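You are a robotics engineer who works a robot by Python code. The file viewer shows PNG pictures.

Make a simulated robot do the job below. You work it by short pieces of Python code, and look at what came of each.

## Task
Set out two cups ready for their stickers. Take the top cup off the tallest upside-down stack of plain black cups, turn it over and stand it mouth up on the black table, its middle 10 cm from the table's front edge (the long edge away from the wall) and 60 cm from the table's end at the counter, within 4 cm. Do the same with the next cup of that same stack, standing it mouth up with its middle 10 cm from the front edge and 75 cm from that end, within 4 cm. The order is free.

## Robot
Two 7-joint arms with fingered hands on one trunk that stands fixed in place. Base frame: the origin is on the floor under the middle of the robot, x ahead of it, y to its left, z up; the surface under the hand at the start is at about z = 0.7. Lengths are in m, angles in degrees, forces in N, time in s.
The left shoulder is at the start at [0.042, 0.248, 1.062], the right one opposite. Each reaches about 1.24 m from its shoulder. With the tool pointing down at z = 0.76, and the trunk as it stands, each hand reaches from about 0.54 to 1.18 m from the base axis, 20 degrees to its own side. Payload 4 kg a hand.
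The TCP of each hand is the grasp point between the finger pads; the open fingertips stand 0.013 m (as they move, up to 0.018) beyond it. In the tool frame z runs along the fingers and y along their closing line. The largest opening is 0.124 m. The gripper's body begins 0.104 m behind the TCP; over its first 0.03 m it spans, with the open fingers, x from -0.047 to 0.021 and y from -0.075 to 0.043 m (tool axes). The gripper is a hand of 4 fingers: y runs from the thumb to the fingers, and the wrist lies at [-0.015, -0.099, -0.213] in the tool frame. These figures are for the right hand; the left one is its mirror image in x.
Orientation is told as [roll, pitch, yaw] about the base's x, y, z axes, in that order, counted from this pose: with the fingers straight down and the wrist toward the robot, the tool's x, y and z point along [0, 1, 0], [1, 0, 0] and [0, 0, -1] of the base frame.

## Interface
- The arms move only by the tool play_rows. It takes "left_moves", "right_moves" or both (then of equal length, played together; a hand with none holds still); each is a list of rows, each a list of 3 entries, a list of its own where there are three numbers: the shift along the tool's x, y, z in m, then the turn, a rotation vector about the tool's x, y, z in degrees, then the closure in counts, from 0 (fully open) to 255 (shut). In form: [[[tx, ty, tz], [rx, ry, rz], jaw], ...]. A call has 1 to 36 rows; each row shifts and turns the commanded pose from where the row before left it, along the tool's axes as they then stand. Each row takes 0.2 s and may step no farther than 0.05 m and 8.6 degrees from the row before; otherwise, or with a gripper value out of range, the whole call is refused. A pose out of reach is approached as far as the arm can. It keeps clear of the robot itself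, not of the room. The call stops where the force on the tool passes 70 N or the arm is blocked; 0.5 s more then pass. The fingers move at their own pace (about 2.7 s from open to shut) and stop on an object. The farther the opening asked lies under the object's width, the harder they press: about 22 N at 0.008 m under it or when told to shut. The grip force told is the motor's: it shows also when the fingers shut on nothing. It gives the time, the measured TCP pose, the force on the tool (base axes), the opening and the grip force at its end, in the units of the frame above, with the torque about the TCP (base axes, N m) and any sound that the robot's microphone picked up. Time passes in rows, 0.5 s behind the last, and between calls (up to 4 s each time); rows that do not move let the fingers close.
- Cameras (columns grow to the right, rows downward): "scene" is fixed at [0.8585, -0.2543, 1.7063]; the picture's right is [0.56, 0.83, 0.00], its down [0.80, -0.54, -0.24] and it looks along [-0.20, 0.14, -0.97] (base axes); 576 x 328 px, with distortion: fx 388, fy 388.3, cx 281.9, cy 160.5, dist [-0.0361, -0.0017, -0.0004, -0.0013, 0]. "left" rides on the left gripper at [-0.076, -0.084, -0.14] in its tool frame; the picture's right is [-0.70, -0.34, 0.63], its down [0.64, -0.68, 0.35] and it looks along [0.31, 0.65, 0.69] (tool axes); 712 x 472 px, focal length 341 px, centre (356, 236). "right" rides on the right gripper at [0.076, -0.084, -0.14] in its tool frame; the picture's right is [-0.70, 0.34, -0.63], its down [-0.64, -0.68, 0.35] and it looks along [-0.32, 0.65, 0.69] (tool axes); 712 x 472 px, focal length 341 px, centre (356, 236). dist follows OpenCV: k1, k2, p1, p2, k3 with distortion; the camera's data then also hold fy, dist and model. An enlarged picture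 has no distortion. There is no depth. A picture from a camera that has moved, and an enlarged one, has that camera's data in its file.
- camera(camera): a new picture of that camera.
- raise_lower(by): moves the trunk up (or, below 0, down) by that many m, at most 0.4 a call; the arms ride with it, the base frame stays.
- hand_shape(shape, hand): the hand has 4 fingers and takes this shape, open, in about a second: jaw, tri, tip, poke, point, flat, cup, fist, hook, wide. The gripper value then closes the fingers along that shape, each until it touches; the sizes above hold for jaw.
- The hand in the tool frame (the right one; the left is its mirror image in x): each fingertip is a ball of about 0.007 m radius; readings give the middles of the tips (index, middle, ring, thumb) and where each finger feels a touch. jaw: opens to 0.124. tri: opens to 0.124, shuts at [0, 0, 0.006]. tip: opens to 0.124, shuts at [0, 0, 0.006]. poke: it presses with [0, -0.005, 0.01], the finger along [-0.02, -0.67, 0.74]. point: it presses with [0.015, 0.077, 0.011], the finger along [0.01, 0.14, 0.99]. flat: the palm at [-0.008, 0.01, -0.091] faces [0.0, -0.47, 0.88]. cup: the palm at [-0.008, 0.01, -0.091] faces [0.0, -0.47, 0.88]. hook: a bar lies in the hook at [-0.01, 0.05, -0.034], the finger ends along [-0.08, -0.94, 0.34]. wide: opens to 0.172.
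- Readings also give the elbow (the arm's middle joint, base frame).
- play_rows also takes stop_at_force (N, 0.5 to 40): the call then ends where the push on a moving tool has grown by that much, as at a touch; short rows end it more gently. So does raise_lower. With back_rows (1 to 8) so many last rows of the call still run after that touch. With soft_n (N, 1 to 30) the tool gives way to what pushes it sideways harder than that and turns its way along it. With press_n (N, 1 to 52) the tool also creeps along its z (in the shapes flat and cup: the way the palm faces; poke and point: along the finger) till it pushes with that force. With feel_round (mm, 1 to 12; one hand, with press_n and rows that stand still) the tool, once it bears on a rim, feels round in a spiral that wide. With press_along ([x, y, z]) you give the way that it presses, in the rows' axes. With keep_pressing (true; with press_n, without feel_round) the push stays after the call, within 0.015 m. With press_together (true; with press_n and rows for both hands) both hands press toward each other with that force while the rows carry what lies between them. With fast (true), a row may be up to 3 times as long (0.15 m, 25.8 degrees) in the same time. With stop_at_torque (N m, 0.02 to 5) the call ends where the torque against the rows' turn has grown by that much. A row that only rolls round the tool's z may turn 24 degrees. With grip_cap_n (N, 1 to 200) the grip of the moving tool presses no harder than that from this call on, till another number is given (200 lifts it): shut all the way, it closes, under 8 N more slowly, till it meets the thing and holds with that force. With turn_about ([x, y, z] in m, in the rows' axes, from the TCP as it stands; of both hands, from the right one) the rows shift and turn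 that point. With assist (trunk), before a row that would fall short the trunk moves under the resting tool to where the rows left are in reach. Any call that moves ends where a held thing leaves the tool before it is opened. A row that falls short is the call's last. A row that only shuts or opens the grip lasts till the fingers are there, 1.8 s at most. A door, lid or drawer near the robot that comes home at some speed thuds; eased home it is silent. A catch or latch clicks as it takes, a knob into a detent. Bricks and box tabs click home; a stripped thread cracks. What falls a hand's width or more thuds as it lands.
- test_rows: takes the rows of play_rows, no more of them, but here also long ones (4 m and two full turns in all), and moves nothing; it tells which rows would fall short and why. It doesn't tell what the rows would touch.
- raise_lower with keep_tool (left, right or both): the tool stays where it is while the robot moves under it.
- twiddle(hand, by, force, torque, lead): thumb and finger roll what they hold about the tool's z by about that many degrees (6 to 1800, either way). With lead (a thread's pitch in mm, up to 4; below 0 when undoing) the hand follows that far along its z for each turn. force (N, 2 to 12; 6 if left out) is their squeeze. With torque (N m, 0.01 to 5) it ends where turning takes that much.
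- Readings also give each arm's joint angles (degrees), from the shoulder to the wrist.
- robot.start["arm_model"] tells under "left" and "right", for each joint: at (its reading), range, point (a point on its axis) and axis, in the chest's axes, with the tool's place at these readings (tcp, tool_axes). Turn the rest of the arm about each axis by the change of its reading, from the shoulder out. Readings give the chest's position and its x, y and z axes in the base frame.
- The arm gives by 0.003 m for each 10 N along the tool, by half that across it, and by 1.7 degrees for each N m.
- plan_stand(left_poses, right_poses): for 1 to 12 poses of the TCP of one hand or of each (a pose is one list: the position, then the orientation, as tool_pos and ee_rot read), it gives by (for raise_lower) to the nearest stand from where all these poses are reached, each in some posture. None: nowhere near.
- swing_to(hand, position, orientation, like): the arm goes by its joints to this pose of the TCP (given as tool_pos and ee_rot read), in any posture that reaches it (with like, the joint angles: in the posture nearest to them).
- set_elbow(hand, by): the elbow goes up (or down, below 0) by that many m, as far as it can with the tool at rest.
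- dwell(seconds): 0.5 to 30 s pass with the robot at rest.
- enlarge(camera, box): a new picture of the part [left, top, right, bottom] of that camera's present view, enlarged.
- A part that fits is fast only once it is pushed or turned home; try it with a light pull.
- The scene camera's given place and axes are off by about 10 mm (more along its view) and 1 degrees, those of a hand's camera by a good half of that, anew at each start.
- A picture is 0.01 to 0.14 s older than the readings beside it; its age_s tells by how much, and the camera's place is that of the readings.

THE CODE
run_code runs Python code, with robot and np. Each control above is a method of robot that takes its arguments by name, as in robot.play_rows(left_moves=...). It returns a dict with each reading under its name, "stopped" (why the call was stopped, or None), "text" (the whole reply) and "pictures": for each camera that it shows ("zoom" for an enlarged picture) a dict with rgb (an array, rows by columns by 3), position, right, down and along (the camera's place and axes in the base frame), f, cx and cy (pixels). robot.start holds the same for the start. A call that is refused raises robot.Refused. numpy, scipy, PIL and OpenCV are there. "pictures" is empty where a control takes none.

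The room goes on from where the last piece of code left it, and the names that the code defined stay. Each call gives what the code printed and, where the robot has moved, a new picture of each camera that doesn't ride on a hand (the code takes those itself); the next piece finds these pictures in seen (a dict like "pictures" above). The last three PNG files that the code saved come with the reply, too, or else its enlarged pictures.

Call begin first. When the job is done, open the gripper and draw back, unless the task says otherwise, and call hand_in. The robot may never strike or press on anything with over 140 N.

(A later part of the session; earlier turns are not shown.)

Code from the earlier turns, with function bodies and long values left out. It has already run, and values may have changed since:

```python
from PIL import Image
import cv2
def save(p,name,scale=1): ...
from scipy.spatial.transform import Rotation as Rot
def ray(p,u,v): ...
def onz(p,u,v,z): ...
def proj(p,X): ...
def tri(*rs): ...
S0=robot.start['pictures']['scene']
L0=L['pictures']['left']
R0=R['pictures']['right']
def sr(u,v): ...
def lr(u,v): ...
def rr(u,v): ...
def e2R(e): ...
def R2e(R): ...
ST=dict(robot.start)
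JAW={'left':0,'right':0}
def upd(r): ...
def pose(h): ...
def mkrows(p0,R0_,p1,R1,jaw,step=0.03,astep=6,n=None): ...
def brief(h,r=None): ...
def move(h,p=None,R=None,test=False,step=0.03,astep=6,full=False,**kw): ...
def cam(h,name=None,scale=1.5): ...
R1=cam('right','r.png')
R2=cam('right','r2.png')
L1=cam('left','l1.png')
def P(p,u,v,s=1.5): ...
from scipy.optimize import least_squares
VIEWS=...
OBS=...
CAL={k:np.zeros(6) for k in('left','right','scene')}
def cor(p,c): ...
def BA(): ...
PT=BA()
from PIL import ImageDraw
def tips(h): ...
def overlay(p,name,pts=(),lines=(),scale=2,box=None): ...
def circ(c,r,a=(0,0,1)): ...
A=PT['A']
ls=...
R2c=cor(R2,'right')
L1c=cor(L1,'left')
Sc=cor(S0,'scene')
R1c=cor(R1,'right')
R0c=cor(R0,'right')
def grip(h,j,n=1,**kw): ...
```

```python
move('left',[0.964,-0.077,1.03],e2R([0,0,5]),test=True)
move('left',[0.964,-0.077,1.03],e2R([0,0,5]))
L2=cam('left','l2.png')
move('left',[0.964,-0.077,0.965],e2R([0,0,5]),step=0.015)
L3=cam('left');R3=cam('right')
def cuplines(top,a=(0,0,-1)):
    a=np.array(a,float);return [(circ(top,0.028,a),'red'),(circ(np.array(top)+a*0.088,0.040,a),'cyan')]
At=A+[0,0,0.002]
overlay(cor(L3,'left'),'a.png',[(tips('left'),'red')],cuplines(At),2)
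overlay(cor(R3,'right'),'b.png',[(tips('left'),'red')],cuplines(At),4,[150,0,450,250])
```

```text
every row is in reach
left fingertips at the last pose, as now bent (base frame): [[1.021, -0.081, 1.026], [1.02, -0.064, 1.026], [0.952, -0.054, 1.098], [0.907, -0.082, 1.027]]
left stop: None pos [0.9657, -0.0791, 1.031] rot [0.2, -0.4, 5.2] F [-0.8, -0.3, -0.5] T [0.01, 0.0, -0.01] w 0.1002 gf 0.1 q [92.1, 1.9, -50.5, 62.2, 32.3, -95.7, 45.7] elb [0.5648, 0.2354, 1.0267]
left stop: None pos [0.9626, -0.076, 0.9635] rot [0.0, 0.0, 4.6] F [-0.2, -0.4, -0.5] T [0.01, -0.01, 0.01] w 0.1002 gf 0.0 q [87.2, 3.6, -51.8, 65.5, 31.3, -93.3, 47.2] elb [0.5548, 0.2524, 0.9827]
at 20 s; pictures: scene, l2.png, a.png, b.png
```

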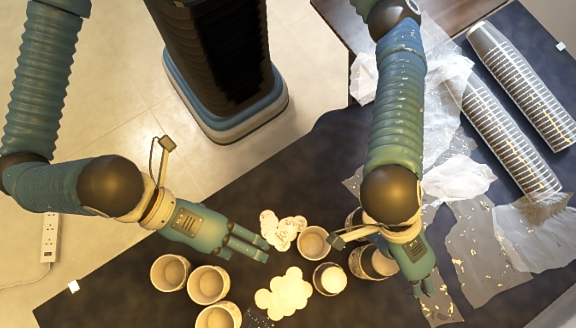

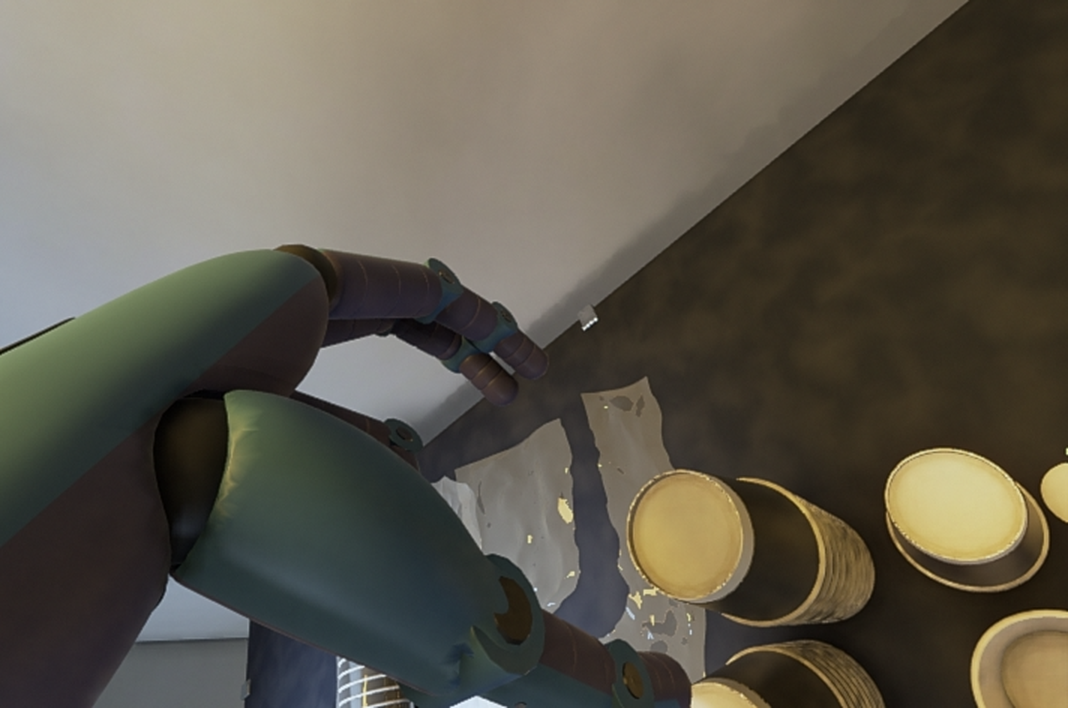

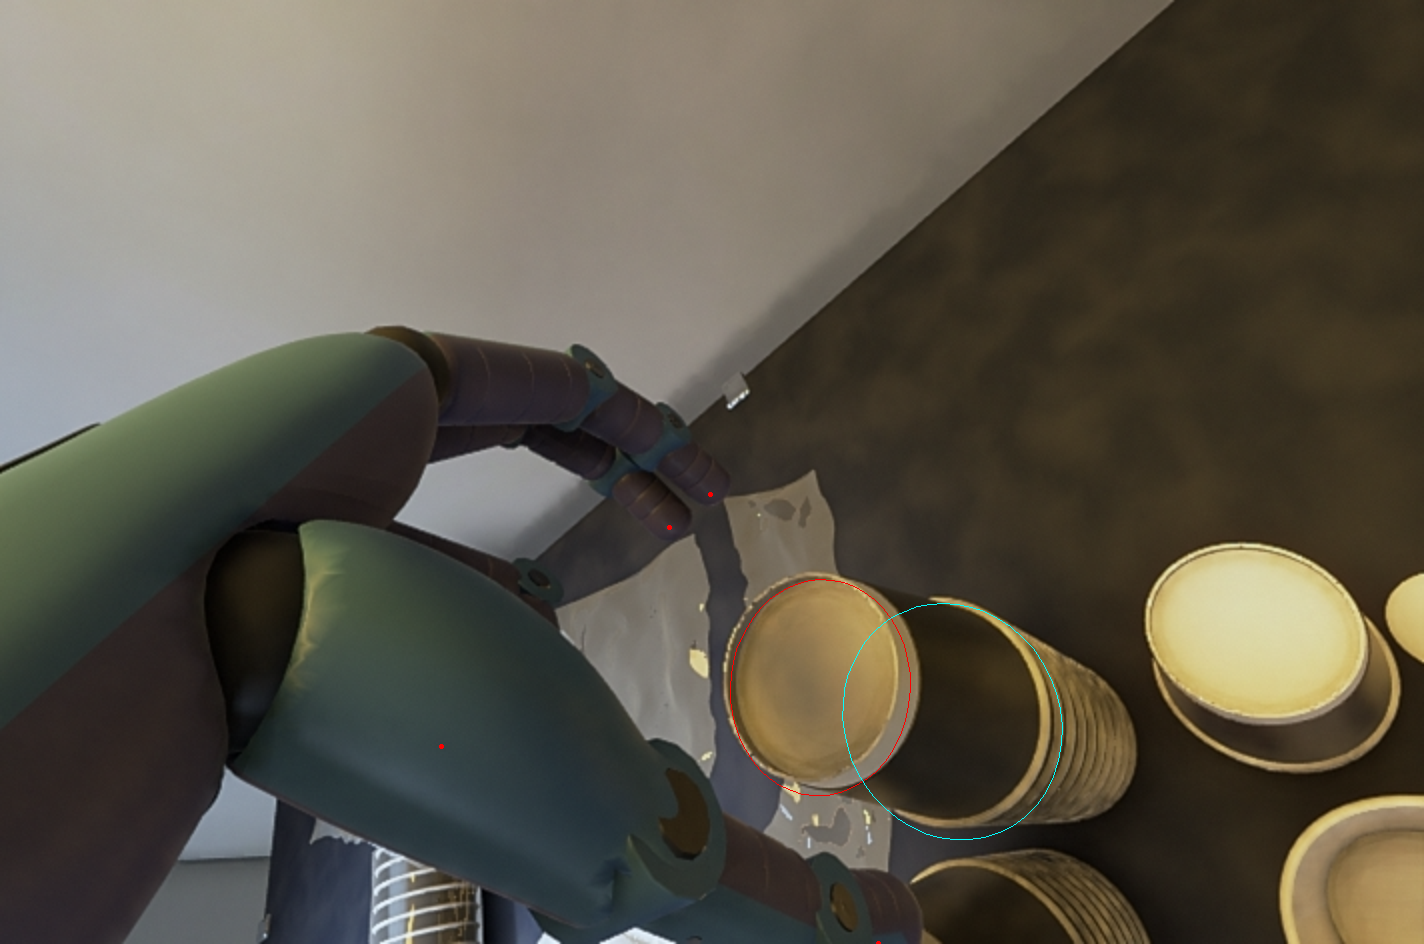

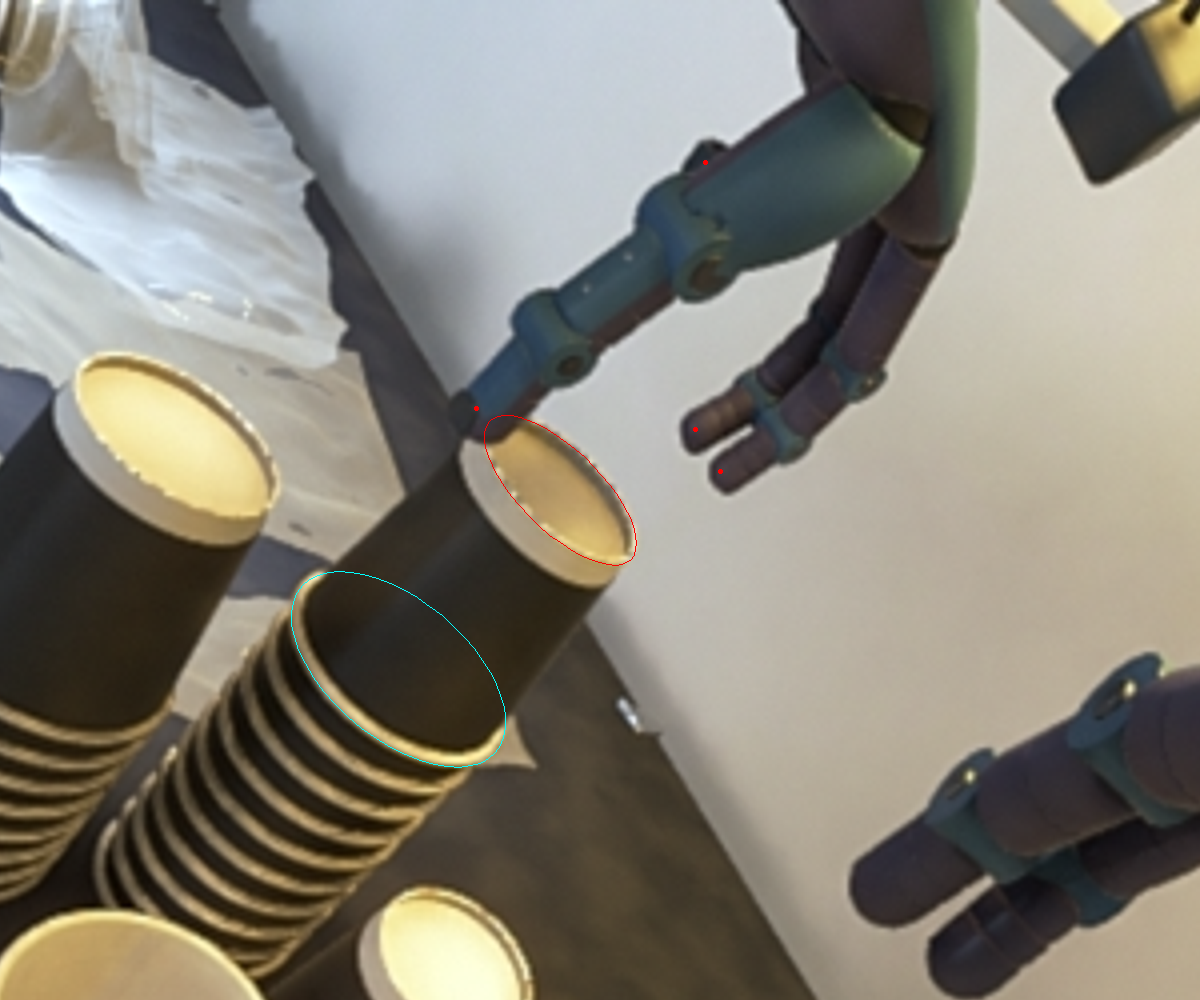

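```python
VIEWS.update(L2=(L2,'left',1.5),L3=(L3,'left',2),R3=(R3,'right',4))
OBS['A'].update(L2=(686,535),L3=(811,679.5),R3=(600+561,490),R2=(433,185))
OBS['B'].update(R3=(600+178,436))
OBS['C'].update(L2=(956.5,506.5),L3=(1256,631))
OBS['pc2'].update(L2=(646,377),L3=(815,470),R3=(600+537,768))
OBS['pc3'].update(L2=(582,394))
OBS['pc4'].update(L2=(560,419))
OBS['clip1'].update(L2=(587,317),L3=(736,390))
RAD=dict(A=.028,B=.028,C=.028,single=.04,U1=.04,U2=.04)
# known fingertips
KN=[('L3',tips('left')[0],(709,483)),('L3',tips('left')[1],(667,515)),('R3',tips('left')[0],(600+727,474)),('R3',tips('left')[1],(600+699,434)),('R3',tips('right')[0],(600+893,884)),('R3',tips('right')[1],(600+968,957))]
def BA():
    names=list(OBS)
    X0=[tri(*[P(VIEWS[v][0],*uv,VIEWS[v][2]) for v,uv in OBS[n].items()])[0] for n in names]
    def res(x,show=False):
        C=dict(left=x[:6],right=x[6:12],scene=x[12:18]);X=x[18:].reshape(-1,3);r=[]
        V={v:cor(p,C[c]) for v,(p,c,s) in VIEWS.items()}
        for n,Xi in zip(names,X):
            cc=circ(Xi,RAD[n]) if n in RAD else None
            for v,uv in OBS[n].items():
                s=VIEWS[v][2]
                if cc is not None: q=proj(V[v],cc);q=(q.min(0)+q.max(0))/2
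                else: q=proj(V[v],Xi)[0]
                e=q-((np.array(uv)+.5)/s-.5);r+=list(e/1.2)
                if show and np.linalg.norm(e)>2: print(n,v,e)
        for v,Xi,uv in KN:
            s=VIEWS[v][2];e=proj(V[v],Xi)[0]-((np.array(uv)+.5)/s-.5);r+=list(e/2)
            if show: print('tip',v,e)
        for k,sc in(('left',.55),('right',.55),('scene',1)):
            r+=list(C[k][:3]/(0.008*sc))+list(C[k][3:]/(np.radians(.8)*sc))
        return np.array(r)
    s=least_squares(res,np.r_[np.zeros(18),np.ravel(X0)],loss='soft_l1',x_scale=0.01)
    res(s.x,True)
    CAL.update(left=s.x[:6],right=s.x[6:12],scene=s.x[12:18])
    for k in CAL: print(k,CAL[k][:3],np.degrees(CAL[k][3:]))
    PT=dict(zip(names,s.x[18:].reshape(-1,3)))
    for n in PT: print(n,PT[n])
    return PT
PT=BA();At=PT['A']
overlay(cor(L3,'left'),'a.png',[(tips('left'),'red')],cuplines(At),3,[280,180,620,472])
overlay(cor(R3,'right'),'b.png',[(tips('left'),'red')],cuplines(At),4,[150,0,450,250])
```

```text
A L2 [-3.5506  0.542 ]
C L2 [-2.9805 -0.6704]
tip L3 [-0.3411  0.7297]
tip L3 [0.4447 0.7065]
tip R3 [-0.8768  0.0702]
tip R3 [-0.0886 -0.4219]
tip R3 [1.7871 0.0196]
tip R3 [-0.6537  0.4907]
left [ 0.0014 -0.0017  0.0091] [0.4007 0.1654 0.0243]
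right [-0.0057  0.0005  0.0073] [ 0.1943  0.3763 -0.4834]
scene [ 0.0032 -0.0056 -0.0163] [ 1.2434 -0.2727 -0.1595]
A [ 0.9643 -0.0747  0.9336]
B [ 0.8851 -0.0268  0.8837]
C [ 0.9468 -0.1727  0.817 ]
single [ 0.8546 -0.1605  0.7908]
st1 [ 0.8946 -0.3361  0.7025]
st2 [ 0.7904 -0.1542  0.7044]
pc1 [ 0.7652 -0.0035  0.7123]
pc2 [ 1.1858 -0.0324  0.7069]
pc3 [1.2195 0.045  0.705 ]
pc4 [1.2118 0.086  0.7015]
clip1 [ 1.3065 -0.0014  0.7046]
clip2 [ 1.3137 -0.6514  0.7049]
U1 [ 0.7312 -0.4692  0.8406]
U2 [ 0.8015 -0.4063  0.8674]
at 20 s; pictures: a.png, b.png
```

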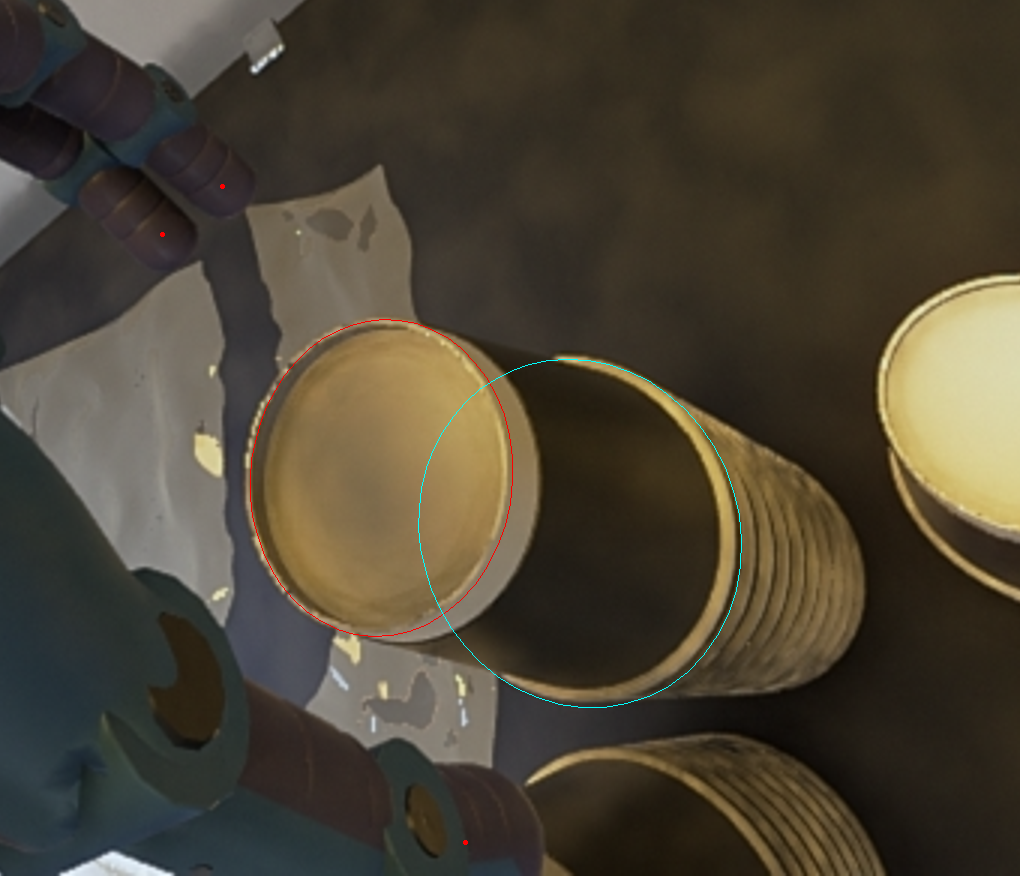

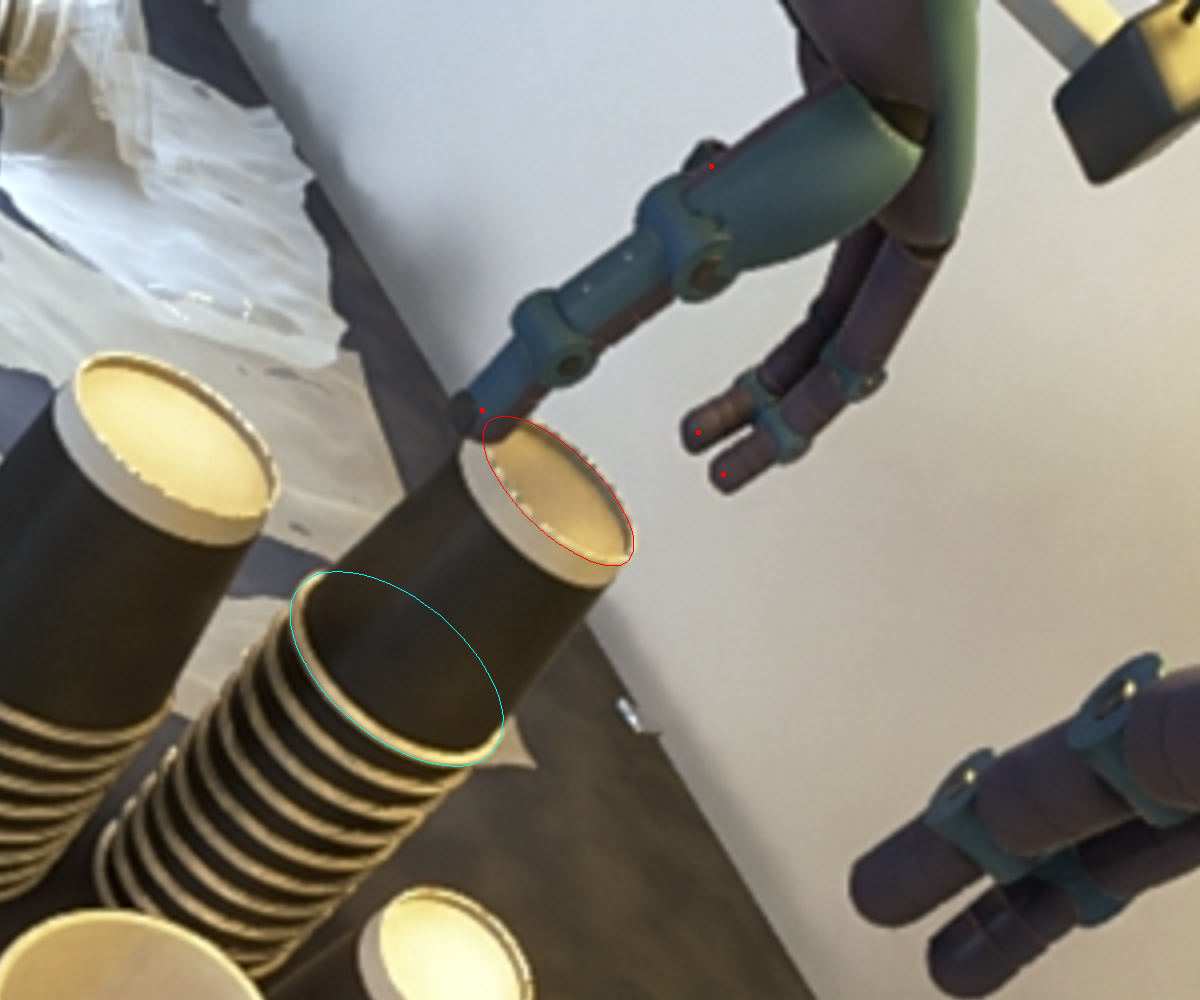

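```python
move('left',[0.9645,-0.0747,0.921],e2R([0,0,5]),step=0.01,stop_at_force=4)
grip('left',100);brief('left');print(tips('left'))
L4=cam('left');R4=cam('right')
overlay(cor(L4,'left'),'a.png',[(tips('left'),'red')],cuplines(At),3,[230,160,620,472])
overlay(cor(R4,'right'),'b.png',[(tips('left'),'red')],cuplines(At),4,[150,0,450,250])
```

```text
left stop: None pos [0.9625, -0.0748, 0.9223] rot [0.0, 0.3, 4.9] F [-0.3, 0.0, 0.6] T [0.02, 0.0, -0.01] w 0.1002 gf 0.2 q [84.3, 4.0, -52.3, 66.4, 29.9, -91.7, 48.1] elb [0.5472, 0.2547, 0.9537]
left stop: None pos [0.9626, -0.0748, 0.9225] rot [0.0, 0.3, 4.9] F [-0.4, -0.5, -0.3] T [0.04, 0.0, 0.02] w 0.0799 gf 0.1 q [84.3, 4.0, -52.3, 66.3, 29.9, -91.7, 48.1] elb [0.5514, 0.2552, 0.957]
[[ 1.007  -0.0802  0.9175]
 [ 1.0072 -0.0629  0.9178]
 [ 0.951  -0.0513  0.9902]
 [ 0.9146 -0.0789  0.9191]]
at 24 s; pictures: scene, a.png, b.png
```

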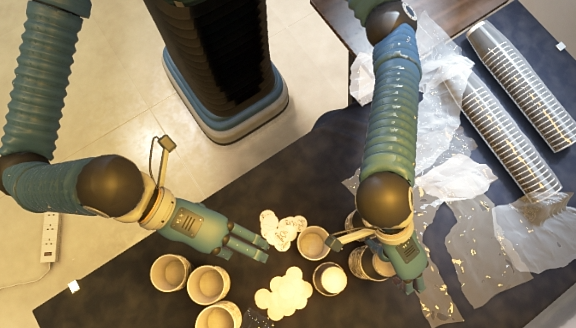

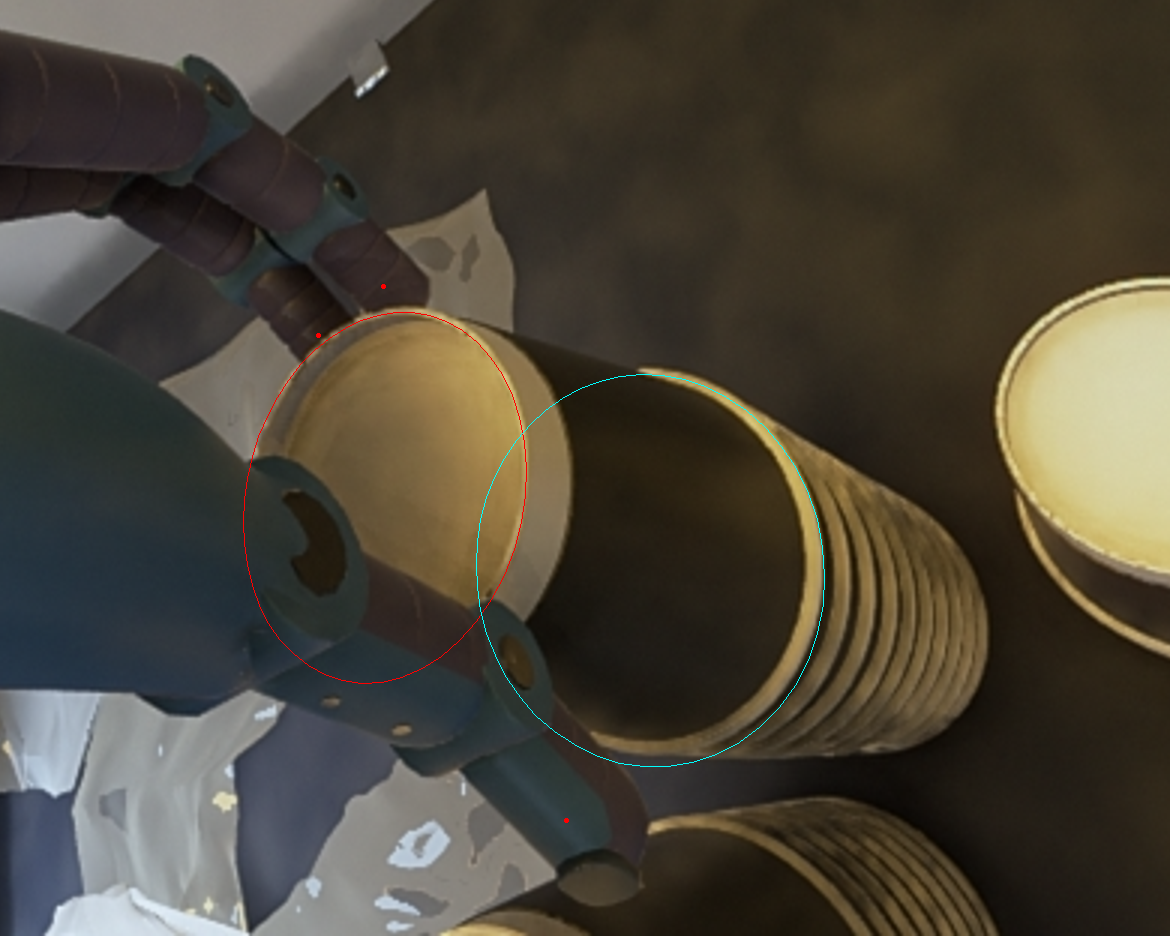

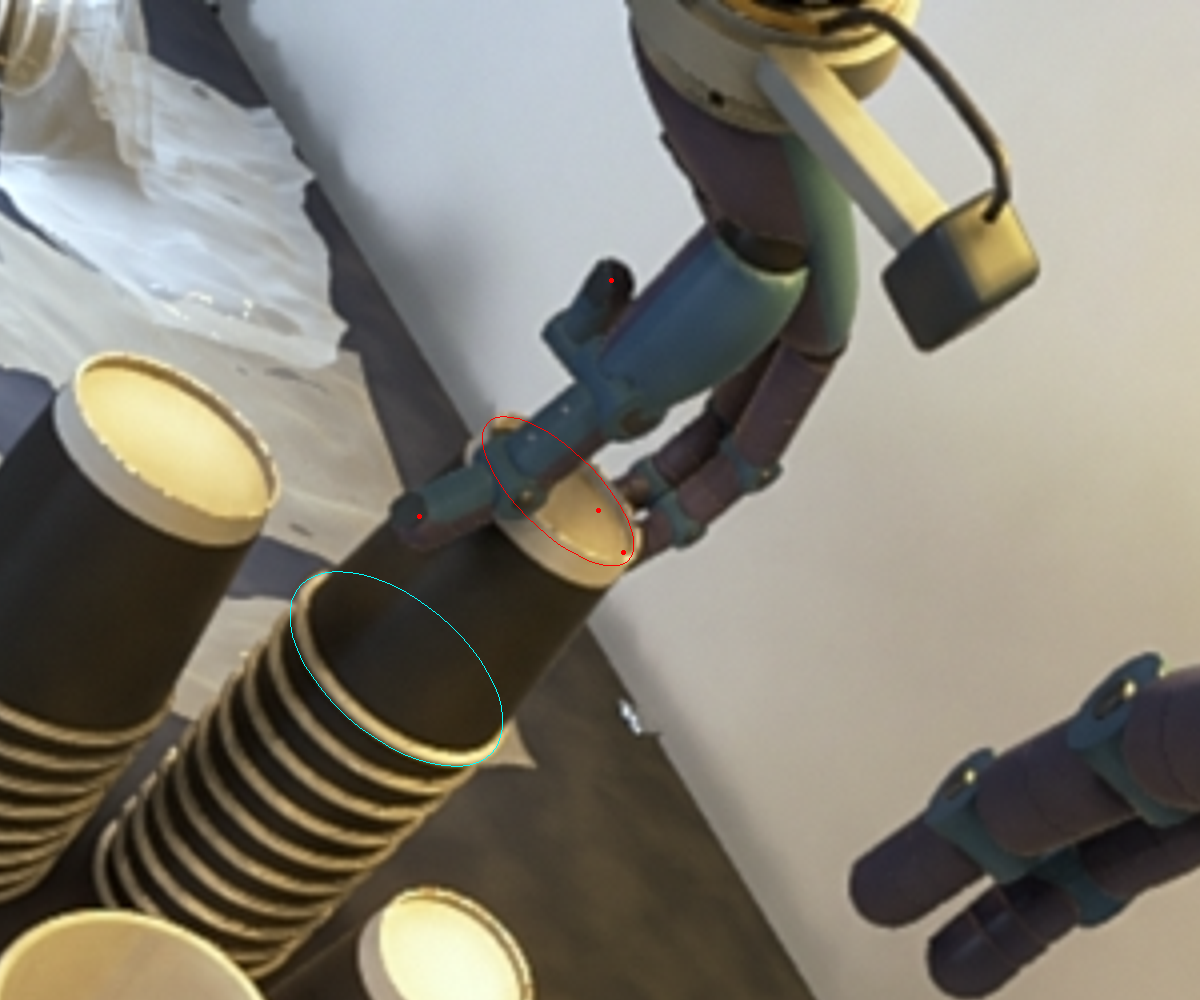

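```python
move('left',[0.9652,-0.0745,0.9235],e2R([0,0,5]),step=0.01)
r=grip('left',255,grip_cap_n=4);print(r['text'])
r=grip('left',255,n=4);brief('left');print([l for l in r['text'].split('\n') if 'touch' in l or 'feel' in l], ST['left_fingertips'])
L5=cam('left');R5=cam('right')
overlay(cor(L5,'left'),'a.png',[(tips('left'),'red')],cuplines(At),3,[230,160,620,472])
overlay(cor(R5,'right'),'b.png',[(tips('left'),'red')],cuplines(At),4,[150,0,450,250])
```

```text
left stop: None pos [0.9658, -0.0753, 0.9249] rot [-0.2, 0.1, 5.2] F [-0.8, 0.0, 0.0] T [-0.01, 0.03, -0.01] w 0.0752 gf 0.0 q [84.4, 3.8, -52.2, 65.9, 29.7, -91.5, 48.2] elb [0.5523, 0.2529, 0.9545]
time: 26.0
left_tool_pos: [0.9658, -0.0754, 0.925]
left_ee_rot: [-0.2, 0.1, 5.2]
left_ft_force: [-0.4, 0.9, 0.4]
left_mean force: [-0.19, 0.08, 0.76]
left_ft_torque: [-0.02, -0.01, 0.02]
left_gripper_width: 0.0681
left_gripper_force: 3.9
left_shape: tri
left_fingertips: [[-0.0079, 0.0408, 0.0044], [0.009, 0.0406, 0.0045], [0.024, -0.0087, -0.0732], [0.0001, -0.0419, 0.006]]
left_touch: [[-0.0072, 0.0362, 0.0047], [0.0065, 0.0353, 0.0048], -, [-0.0015, -0.021, -0.0127]]
left_joint angles: [84.4, 3.8, -52.2, 65.9, 29.6, -91.5, 48.2]
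left_elbow: [0.5523, 0.2529, 0.9545]
right_tool_pos: [0.7602, -0.2995, 1.0194]
right_ee_rot: [0.3, -15.0, 30.1]
right_ft_force: [-0.5, -0.1, 0.2]
right_mean force: [-0.04, -0.03, -0.14]
right_ft_torque: [0.02, 0.01, 0.02]
right_gripper_width: 0.1236
right_gripper_force: 0.1
right_shape: tri
right_fingertips: [[0.0081, 0.0689, 0.0043], [-0.0089, 0.0686, 0.0056], [-0.0237, -0.01, -0.0654], [0.0004, -0.0693, 0.0012]]
right_joint angles: [64.8, 47.9, -25.1, 111.8, 66.3, -81.6, 12.4]
right_elbow: [0.3578, -0.6228, 0.8878]
left joints allow a turn about the tool's z of: [110.0, -80.0]
trunk travel left (down, up): [-0.225, 0.253]
chest position: [0.0101, -0.004, 1.0666]
chest axes: [[0.9874, 0.0005, -0.158], [0.0, 1.0, 0.0031], [0.158, -0.003, 0.9874]]
left stop: None pos [0.9657, -0.0755, 0.925] rot [-0.2, 0.2, 5.2] F [-0.3, -0.5, 1.9] T [0.0, -0.01, -0.03] w 0.068 gf 3.5 q [84.4, 3.8, -52.2, 65.9, 29.7, -91.5, 48.2] elb [0.5523, 0.2529, 0.9545]
['left_touch: [[-0.0065, 0.0358, 0.0053], [0.0068, 0.0358, 0.004], -, [-0.0007, -0.0204, -0.012]]'] [[-0.0079, 0.0408, 0.0044], [0.009, 0.0406, 0.0045], [0.0242, -0.0068, -0.0759], [0.0001, -0.0419, 0.006]]
at 27 s; pictures: scene, a.png, b.png
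```

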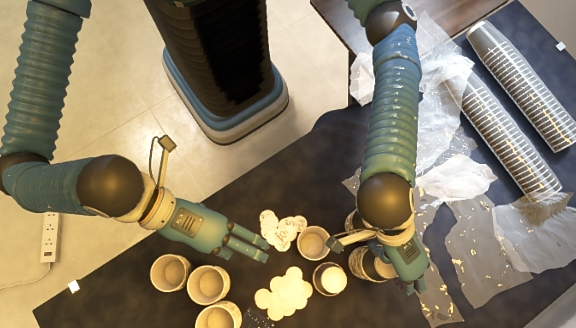

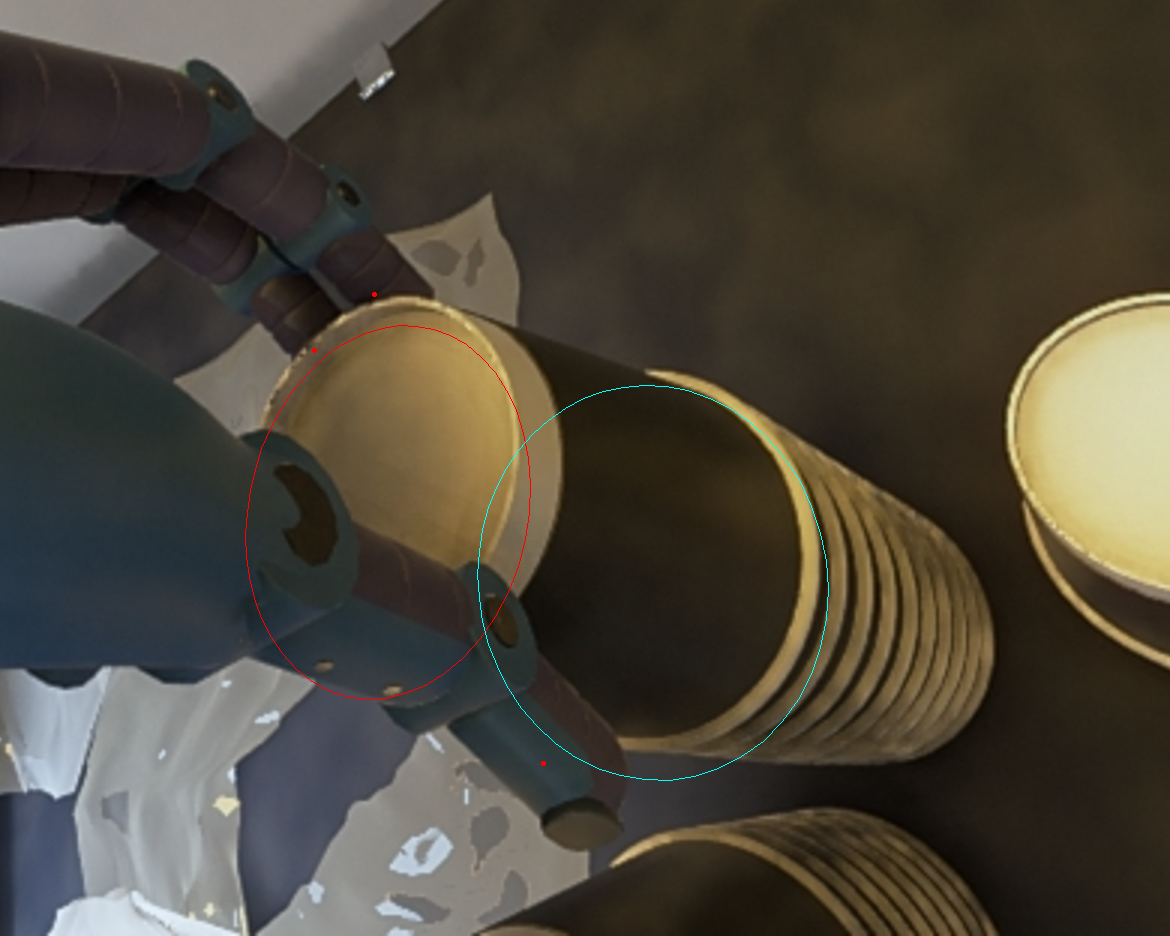

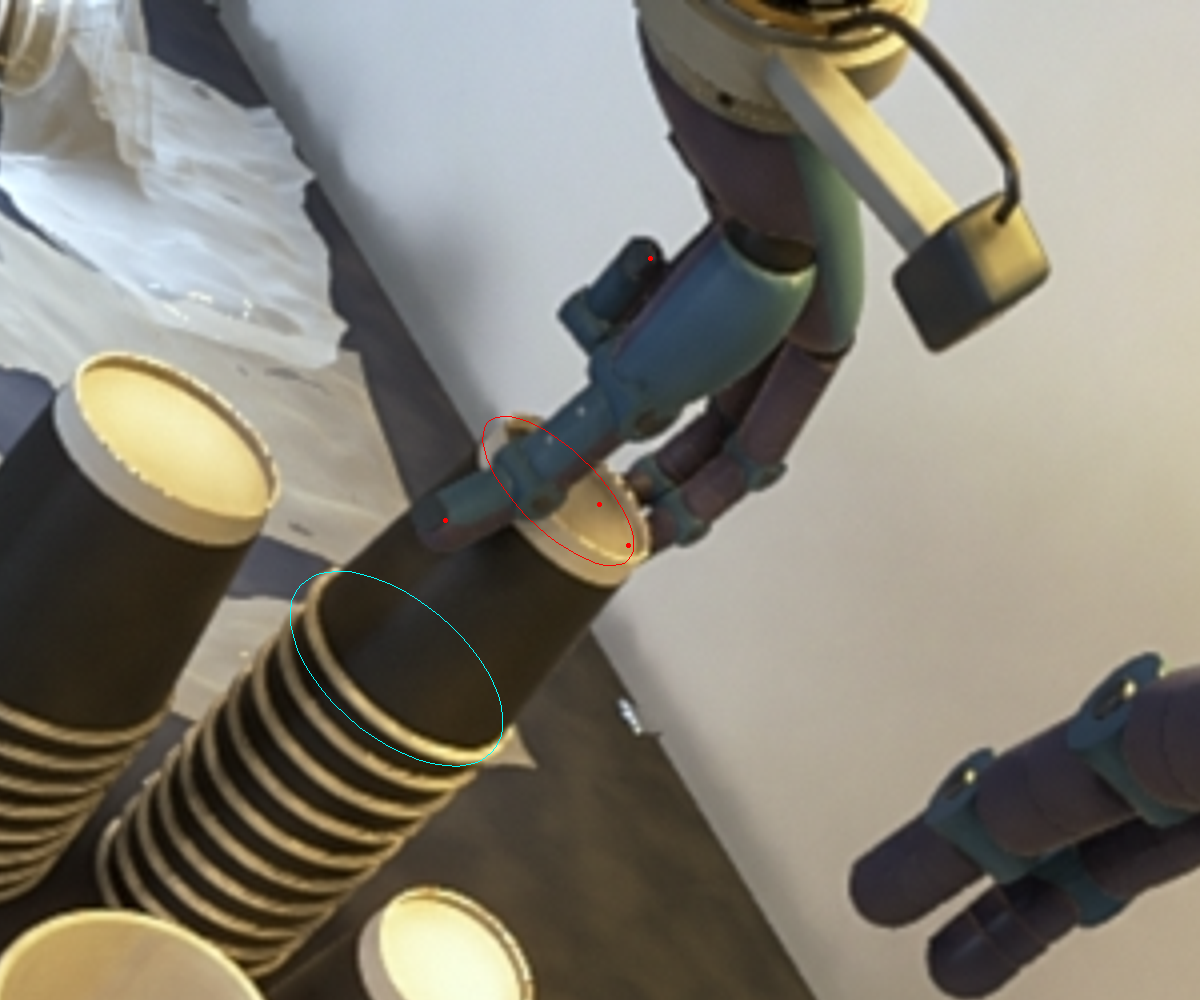

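```python
def rel(h,d,n=2,**kw):
    p,R=pose(h);t=R.T@np.array(d,float)/n
    r=upd(robot.play_rows(**{h+'_moves':[[t.tolist(),[0,0,0],JAW[h]]]*n},**kw));brief(h);return r
rel('left',[-0.006,0,0],3)
grip('left',60);print(ST.get('left_touch'))
rel('left',[0,0,0.06],6)
R6=cam('right')
overlay(cor(R6,'right'),'b.png',[(tips('left'),'red')],cuplines(At),4,[150,0,450,250])
# profile of the left hand, seen along its x axis
move('left',[0.90,-0.10,1.03],e2R([0,0,-35]))
grip('left',120)
R7=cam('right');print(ST['left_fingertips'])
overlay(cor(R7,'right'),'a.png',[(tips('left'),'red')],[],2)
```

```text
left stop: None pos [0.9603, -0.0745, 0.9246] rot [-0.2, 0.1, 5.2] F [0.3, 0.2, 1.9] T [-0.01, -0.03, 0.02] w 0.0657 gf 4.1 q [84.7, 4.5, -53.2, 67.3, 30.6, -92.0, 49.2] elb [0.5496, 0.2599, 0.9568]
[[-0.0067, 0.034, 0.0054], [0.008, 0.0358, 0.0051], None, [-0.0011, -0.0223, -0.0103]]
left stop: None pos [0.9608, -0.0752, 0.9845] rot [-0.2, 0.2, 5.2] F [-0.2, 0.0, 0.3] T [0.01, -0.01, 0.0] w 0.0934 gf 0.1 q [88.5, 3.4, -51.2, 65.5, 31.7, -94.8, 47.5] elb [0.5592, 0.2513, 0.9893]
left stop: None pos [0.8983, -0.0988, 1.0291] rot [0.5, -0.3, -35.0] F [-0.1, 0.1, -0.6] T [0.02, -0.01, 0.03] w 0.0934 gf 0.1 q [87.4, 6.4, -46.7, 73.8, 51.0, -89.3, 15.2] elb [0.5519, 0.2804, 0.9883]
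[[-0.0083, 0.04, 0.0052], [0.0088, 0.0402, 0.0053], [0.0243, -0.0094, -0.0684], [-0.0003, -0.0416, 0.0047]]
at 36 s; pictures: scene, b.png, a.png
```

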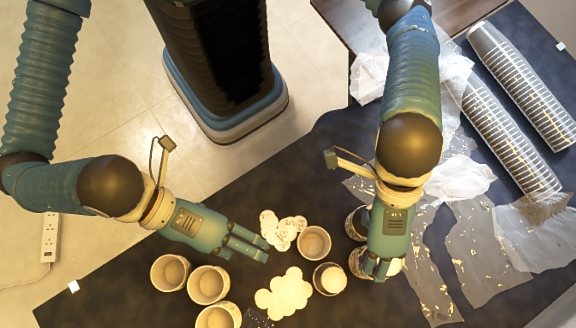

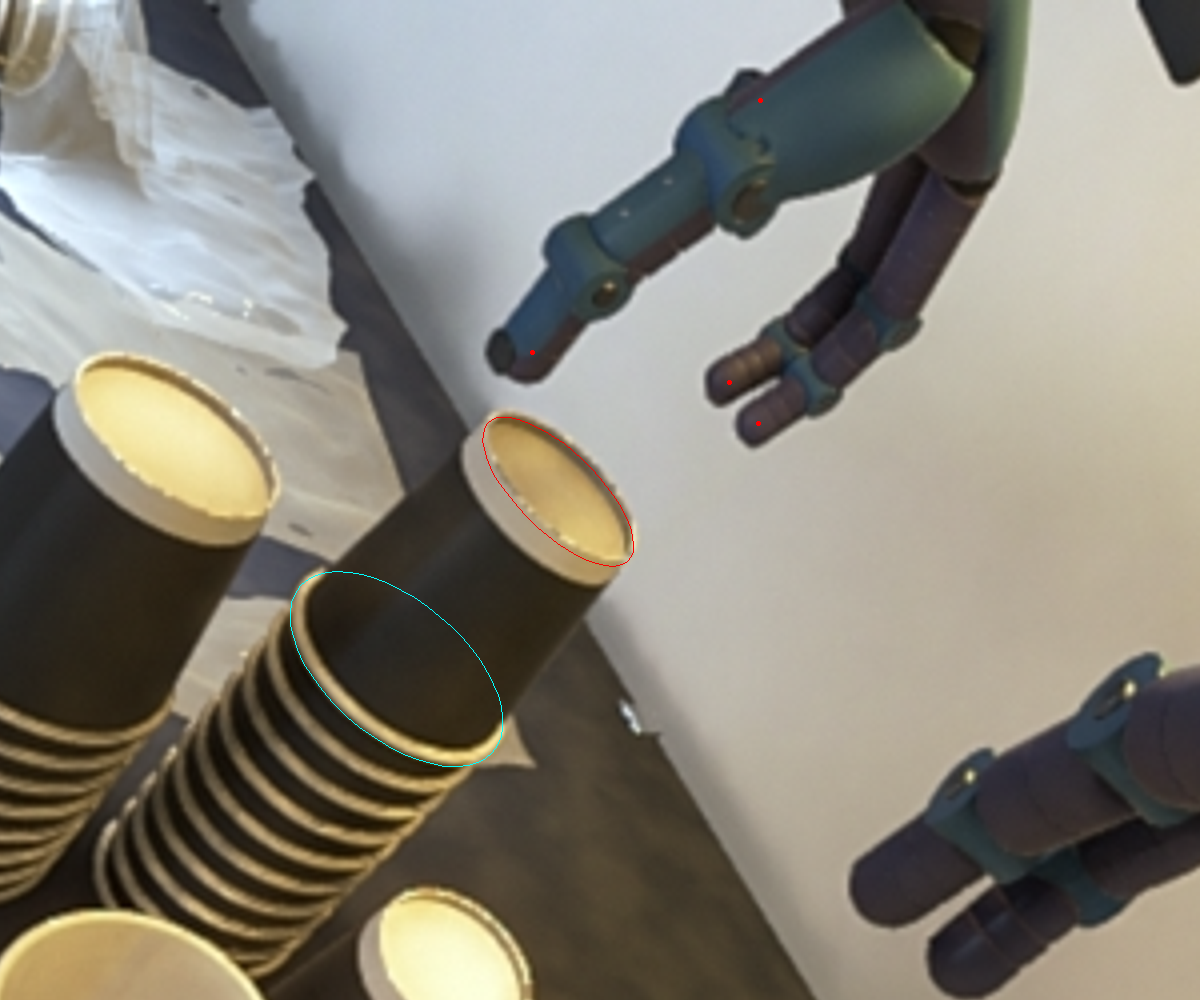

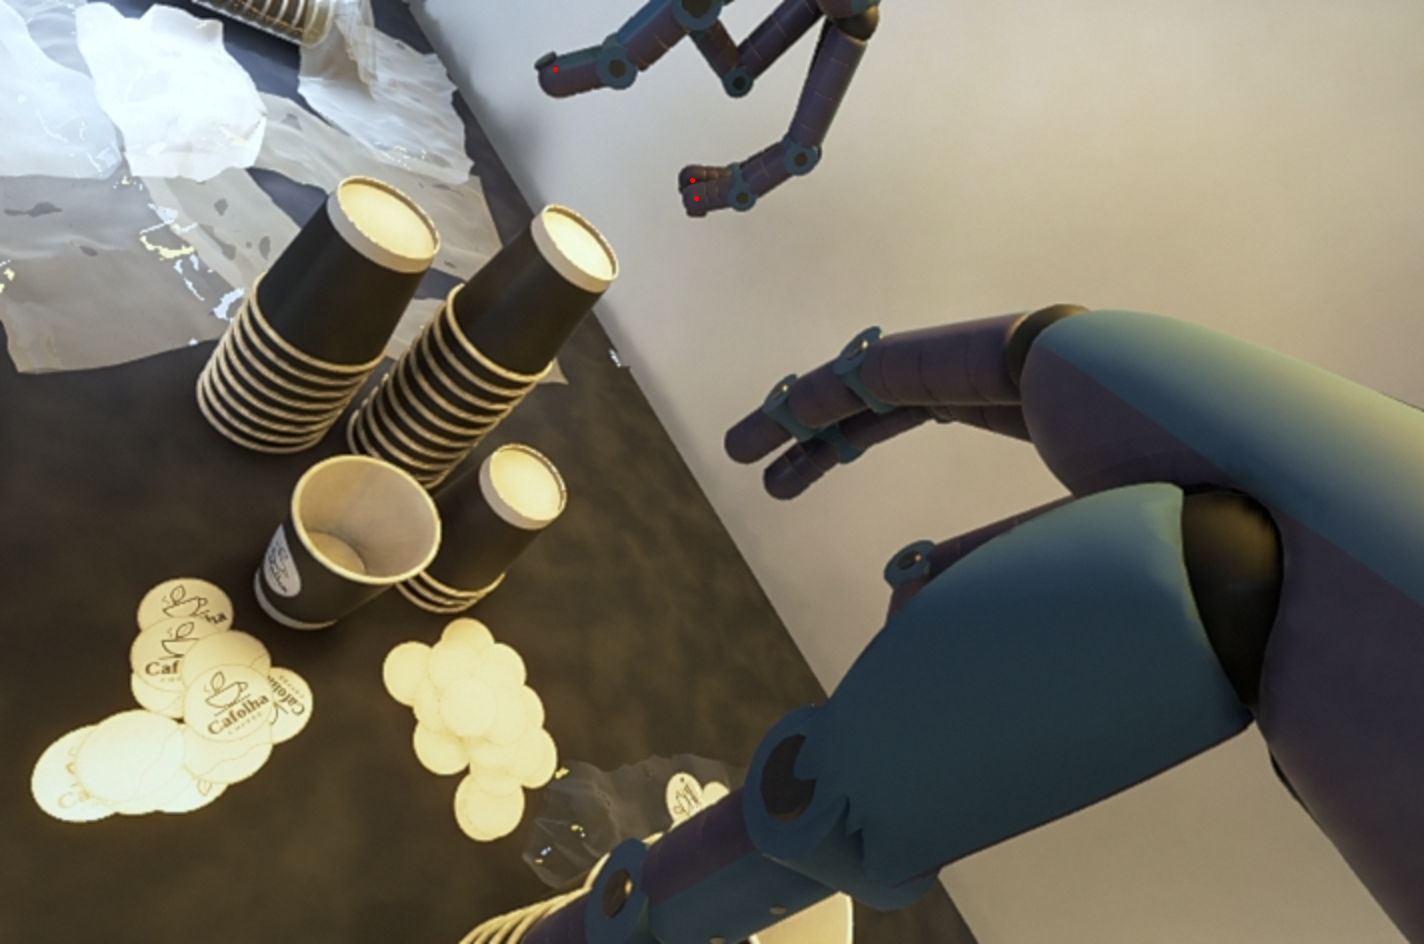

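```python
def profile(h,pc,x0=0.0,s=3000,yr=(-.09,.09),zr=(-.11,.06)):
    p,R=pose(h)
    ys=np.arange(yr[0],yr[1],1/s);zs=np.arange(zr[0],zr[1],1/s)
    Y,Z=np.meshgrid(ys,zs);X=p+np.c_[np.full(Y.size,x0),Y.ravel(),Z.ravel()]@R.T
    Xc=X-pc['position'];d=Xc@pc['along']
    u=(pc['f']*(Xc@pc['right'])/d+pc['cx']).reshape(Y.shape).astype(np.float32);v=(pc['f']*(Xc@pc['down'])/d+pc['cy']).reshape(Y.shape).astype(np.float32)
    im=cv2.remap(np.asarray(pc['rgb']).astype(np.uint8),u,v,cv2.INTER_CUBIC)
    im=(255*(im/255.)**0.7).astype(np.uint8)
    for y in np.arange(-.08,.081,.02): cv2.line(im,(int((y-yr[0])*s),0),(int((y-yr[0])*s),im.shape[0]),(255,255,0) if abs(y)<1e-6 else (200,200,200),1)
    for z in np.arange(-.10,.061,.02): cv2.line(im,(0,int((z-zr[0])*s)),(im.shape[1],int((z-zr[0])*s)),(255,255,0) if abs(z)<1e-6 else (200,200,200),1)
    return im
move('right',[0.72,-0.24,1.03],e2R([0,-15,50]))
ims=[]
for sh in('tri','tip'):
    grip('left',0)
    upd(robot.hand_shape(shape=sh,hand='left'))
    for j in(60,100,135):
        grip('left',j);grip('left',j,2)
        print(sh,j,ST['left_gripper_width'],ST['left_fingertips'])
        ims.append(profile('left',cor(cam('right'),'right')))
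Image.fromarray(np.vstack([np.hstack(ims[:3]),np.hstack(ims[3:])])).save('a.png')
```

```text
right stop: None pos [0.7207, -0.2401, 1.0302] rot [-0.4, -15.1, 50.2] F [0.2, -0.5, 0.0] T [-0.03, -0.02, 0.03] w 0.1236 gf 0.0 q [65.6, 45.0, -24.7, 112.7, 79.5, -82.4, -0.5] elb [0.3783, -0.6052, 0.8856]
tri 60 0.0978 [[-0.0091, 0.0552, 0.0058], [0.0089, 0.0546, 0.0049], [0.0234, -0.0104, -0.0666], [-0.0001, -0.0554, 0.0037]]
tri 100 0.0746 [[-0.0088, 0.0454, 0.0049], [0.0091, 0.0453, 0.0058], [0.0239, -0.01, -0.0661], [0.0001, -0.0445, 0.0053]]
tri 135 0.0579 [[-0.0085, 0.0362, 0.005], [0.0092, 0.0363, 0.0056], [0.0239, -0.0099, -0.0674], [0.0007, -0.0364, 0.0061]]
tip 60 0.0953 [[0.0002, 0.0541, 0.0051], [0.0089, -0.0084, -0.057], [0.0239, -0.0099, -0.0674], [-0.0006, -0.0549, 0.004]]
tip 100 0.0753 [[0.0004, 0.0448, 0.005], [0.0094, -0.0086, -0.0573], [0.0234, -0.0093, -0.0666], [0.0001, -0.046, 0.0049]]
tip 135 0.0603 [[-0.0004, 0.0355, 0.0051], [0.0085, -0.0072, -0.0566], [0.0234, -0.0093, -0.0666], [-0.0011, -0.0378, 0.0059]]
at 53 s; pictures: scene, a.png
```

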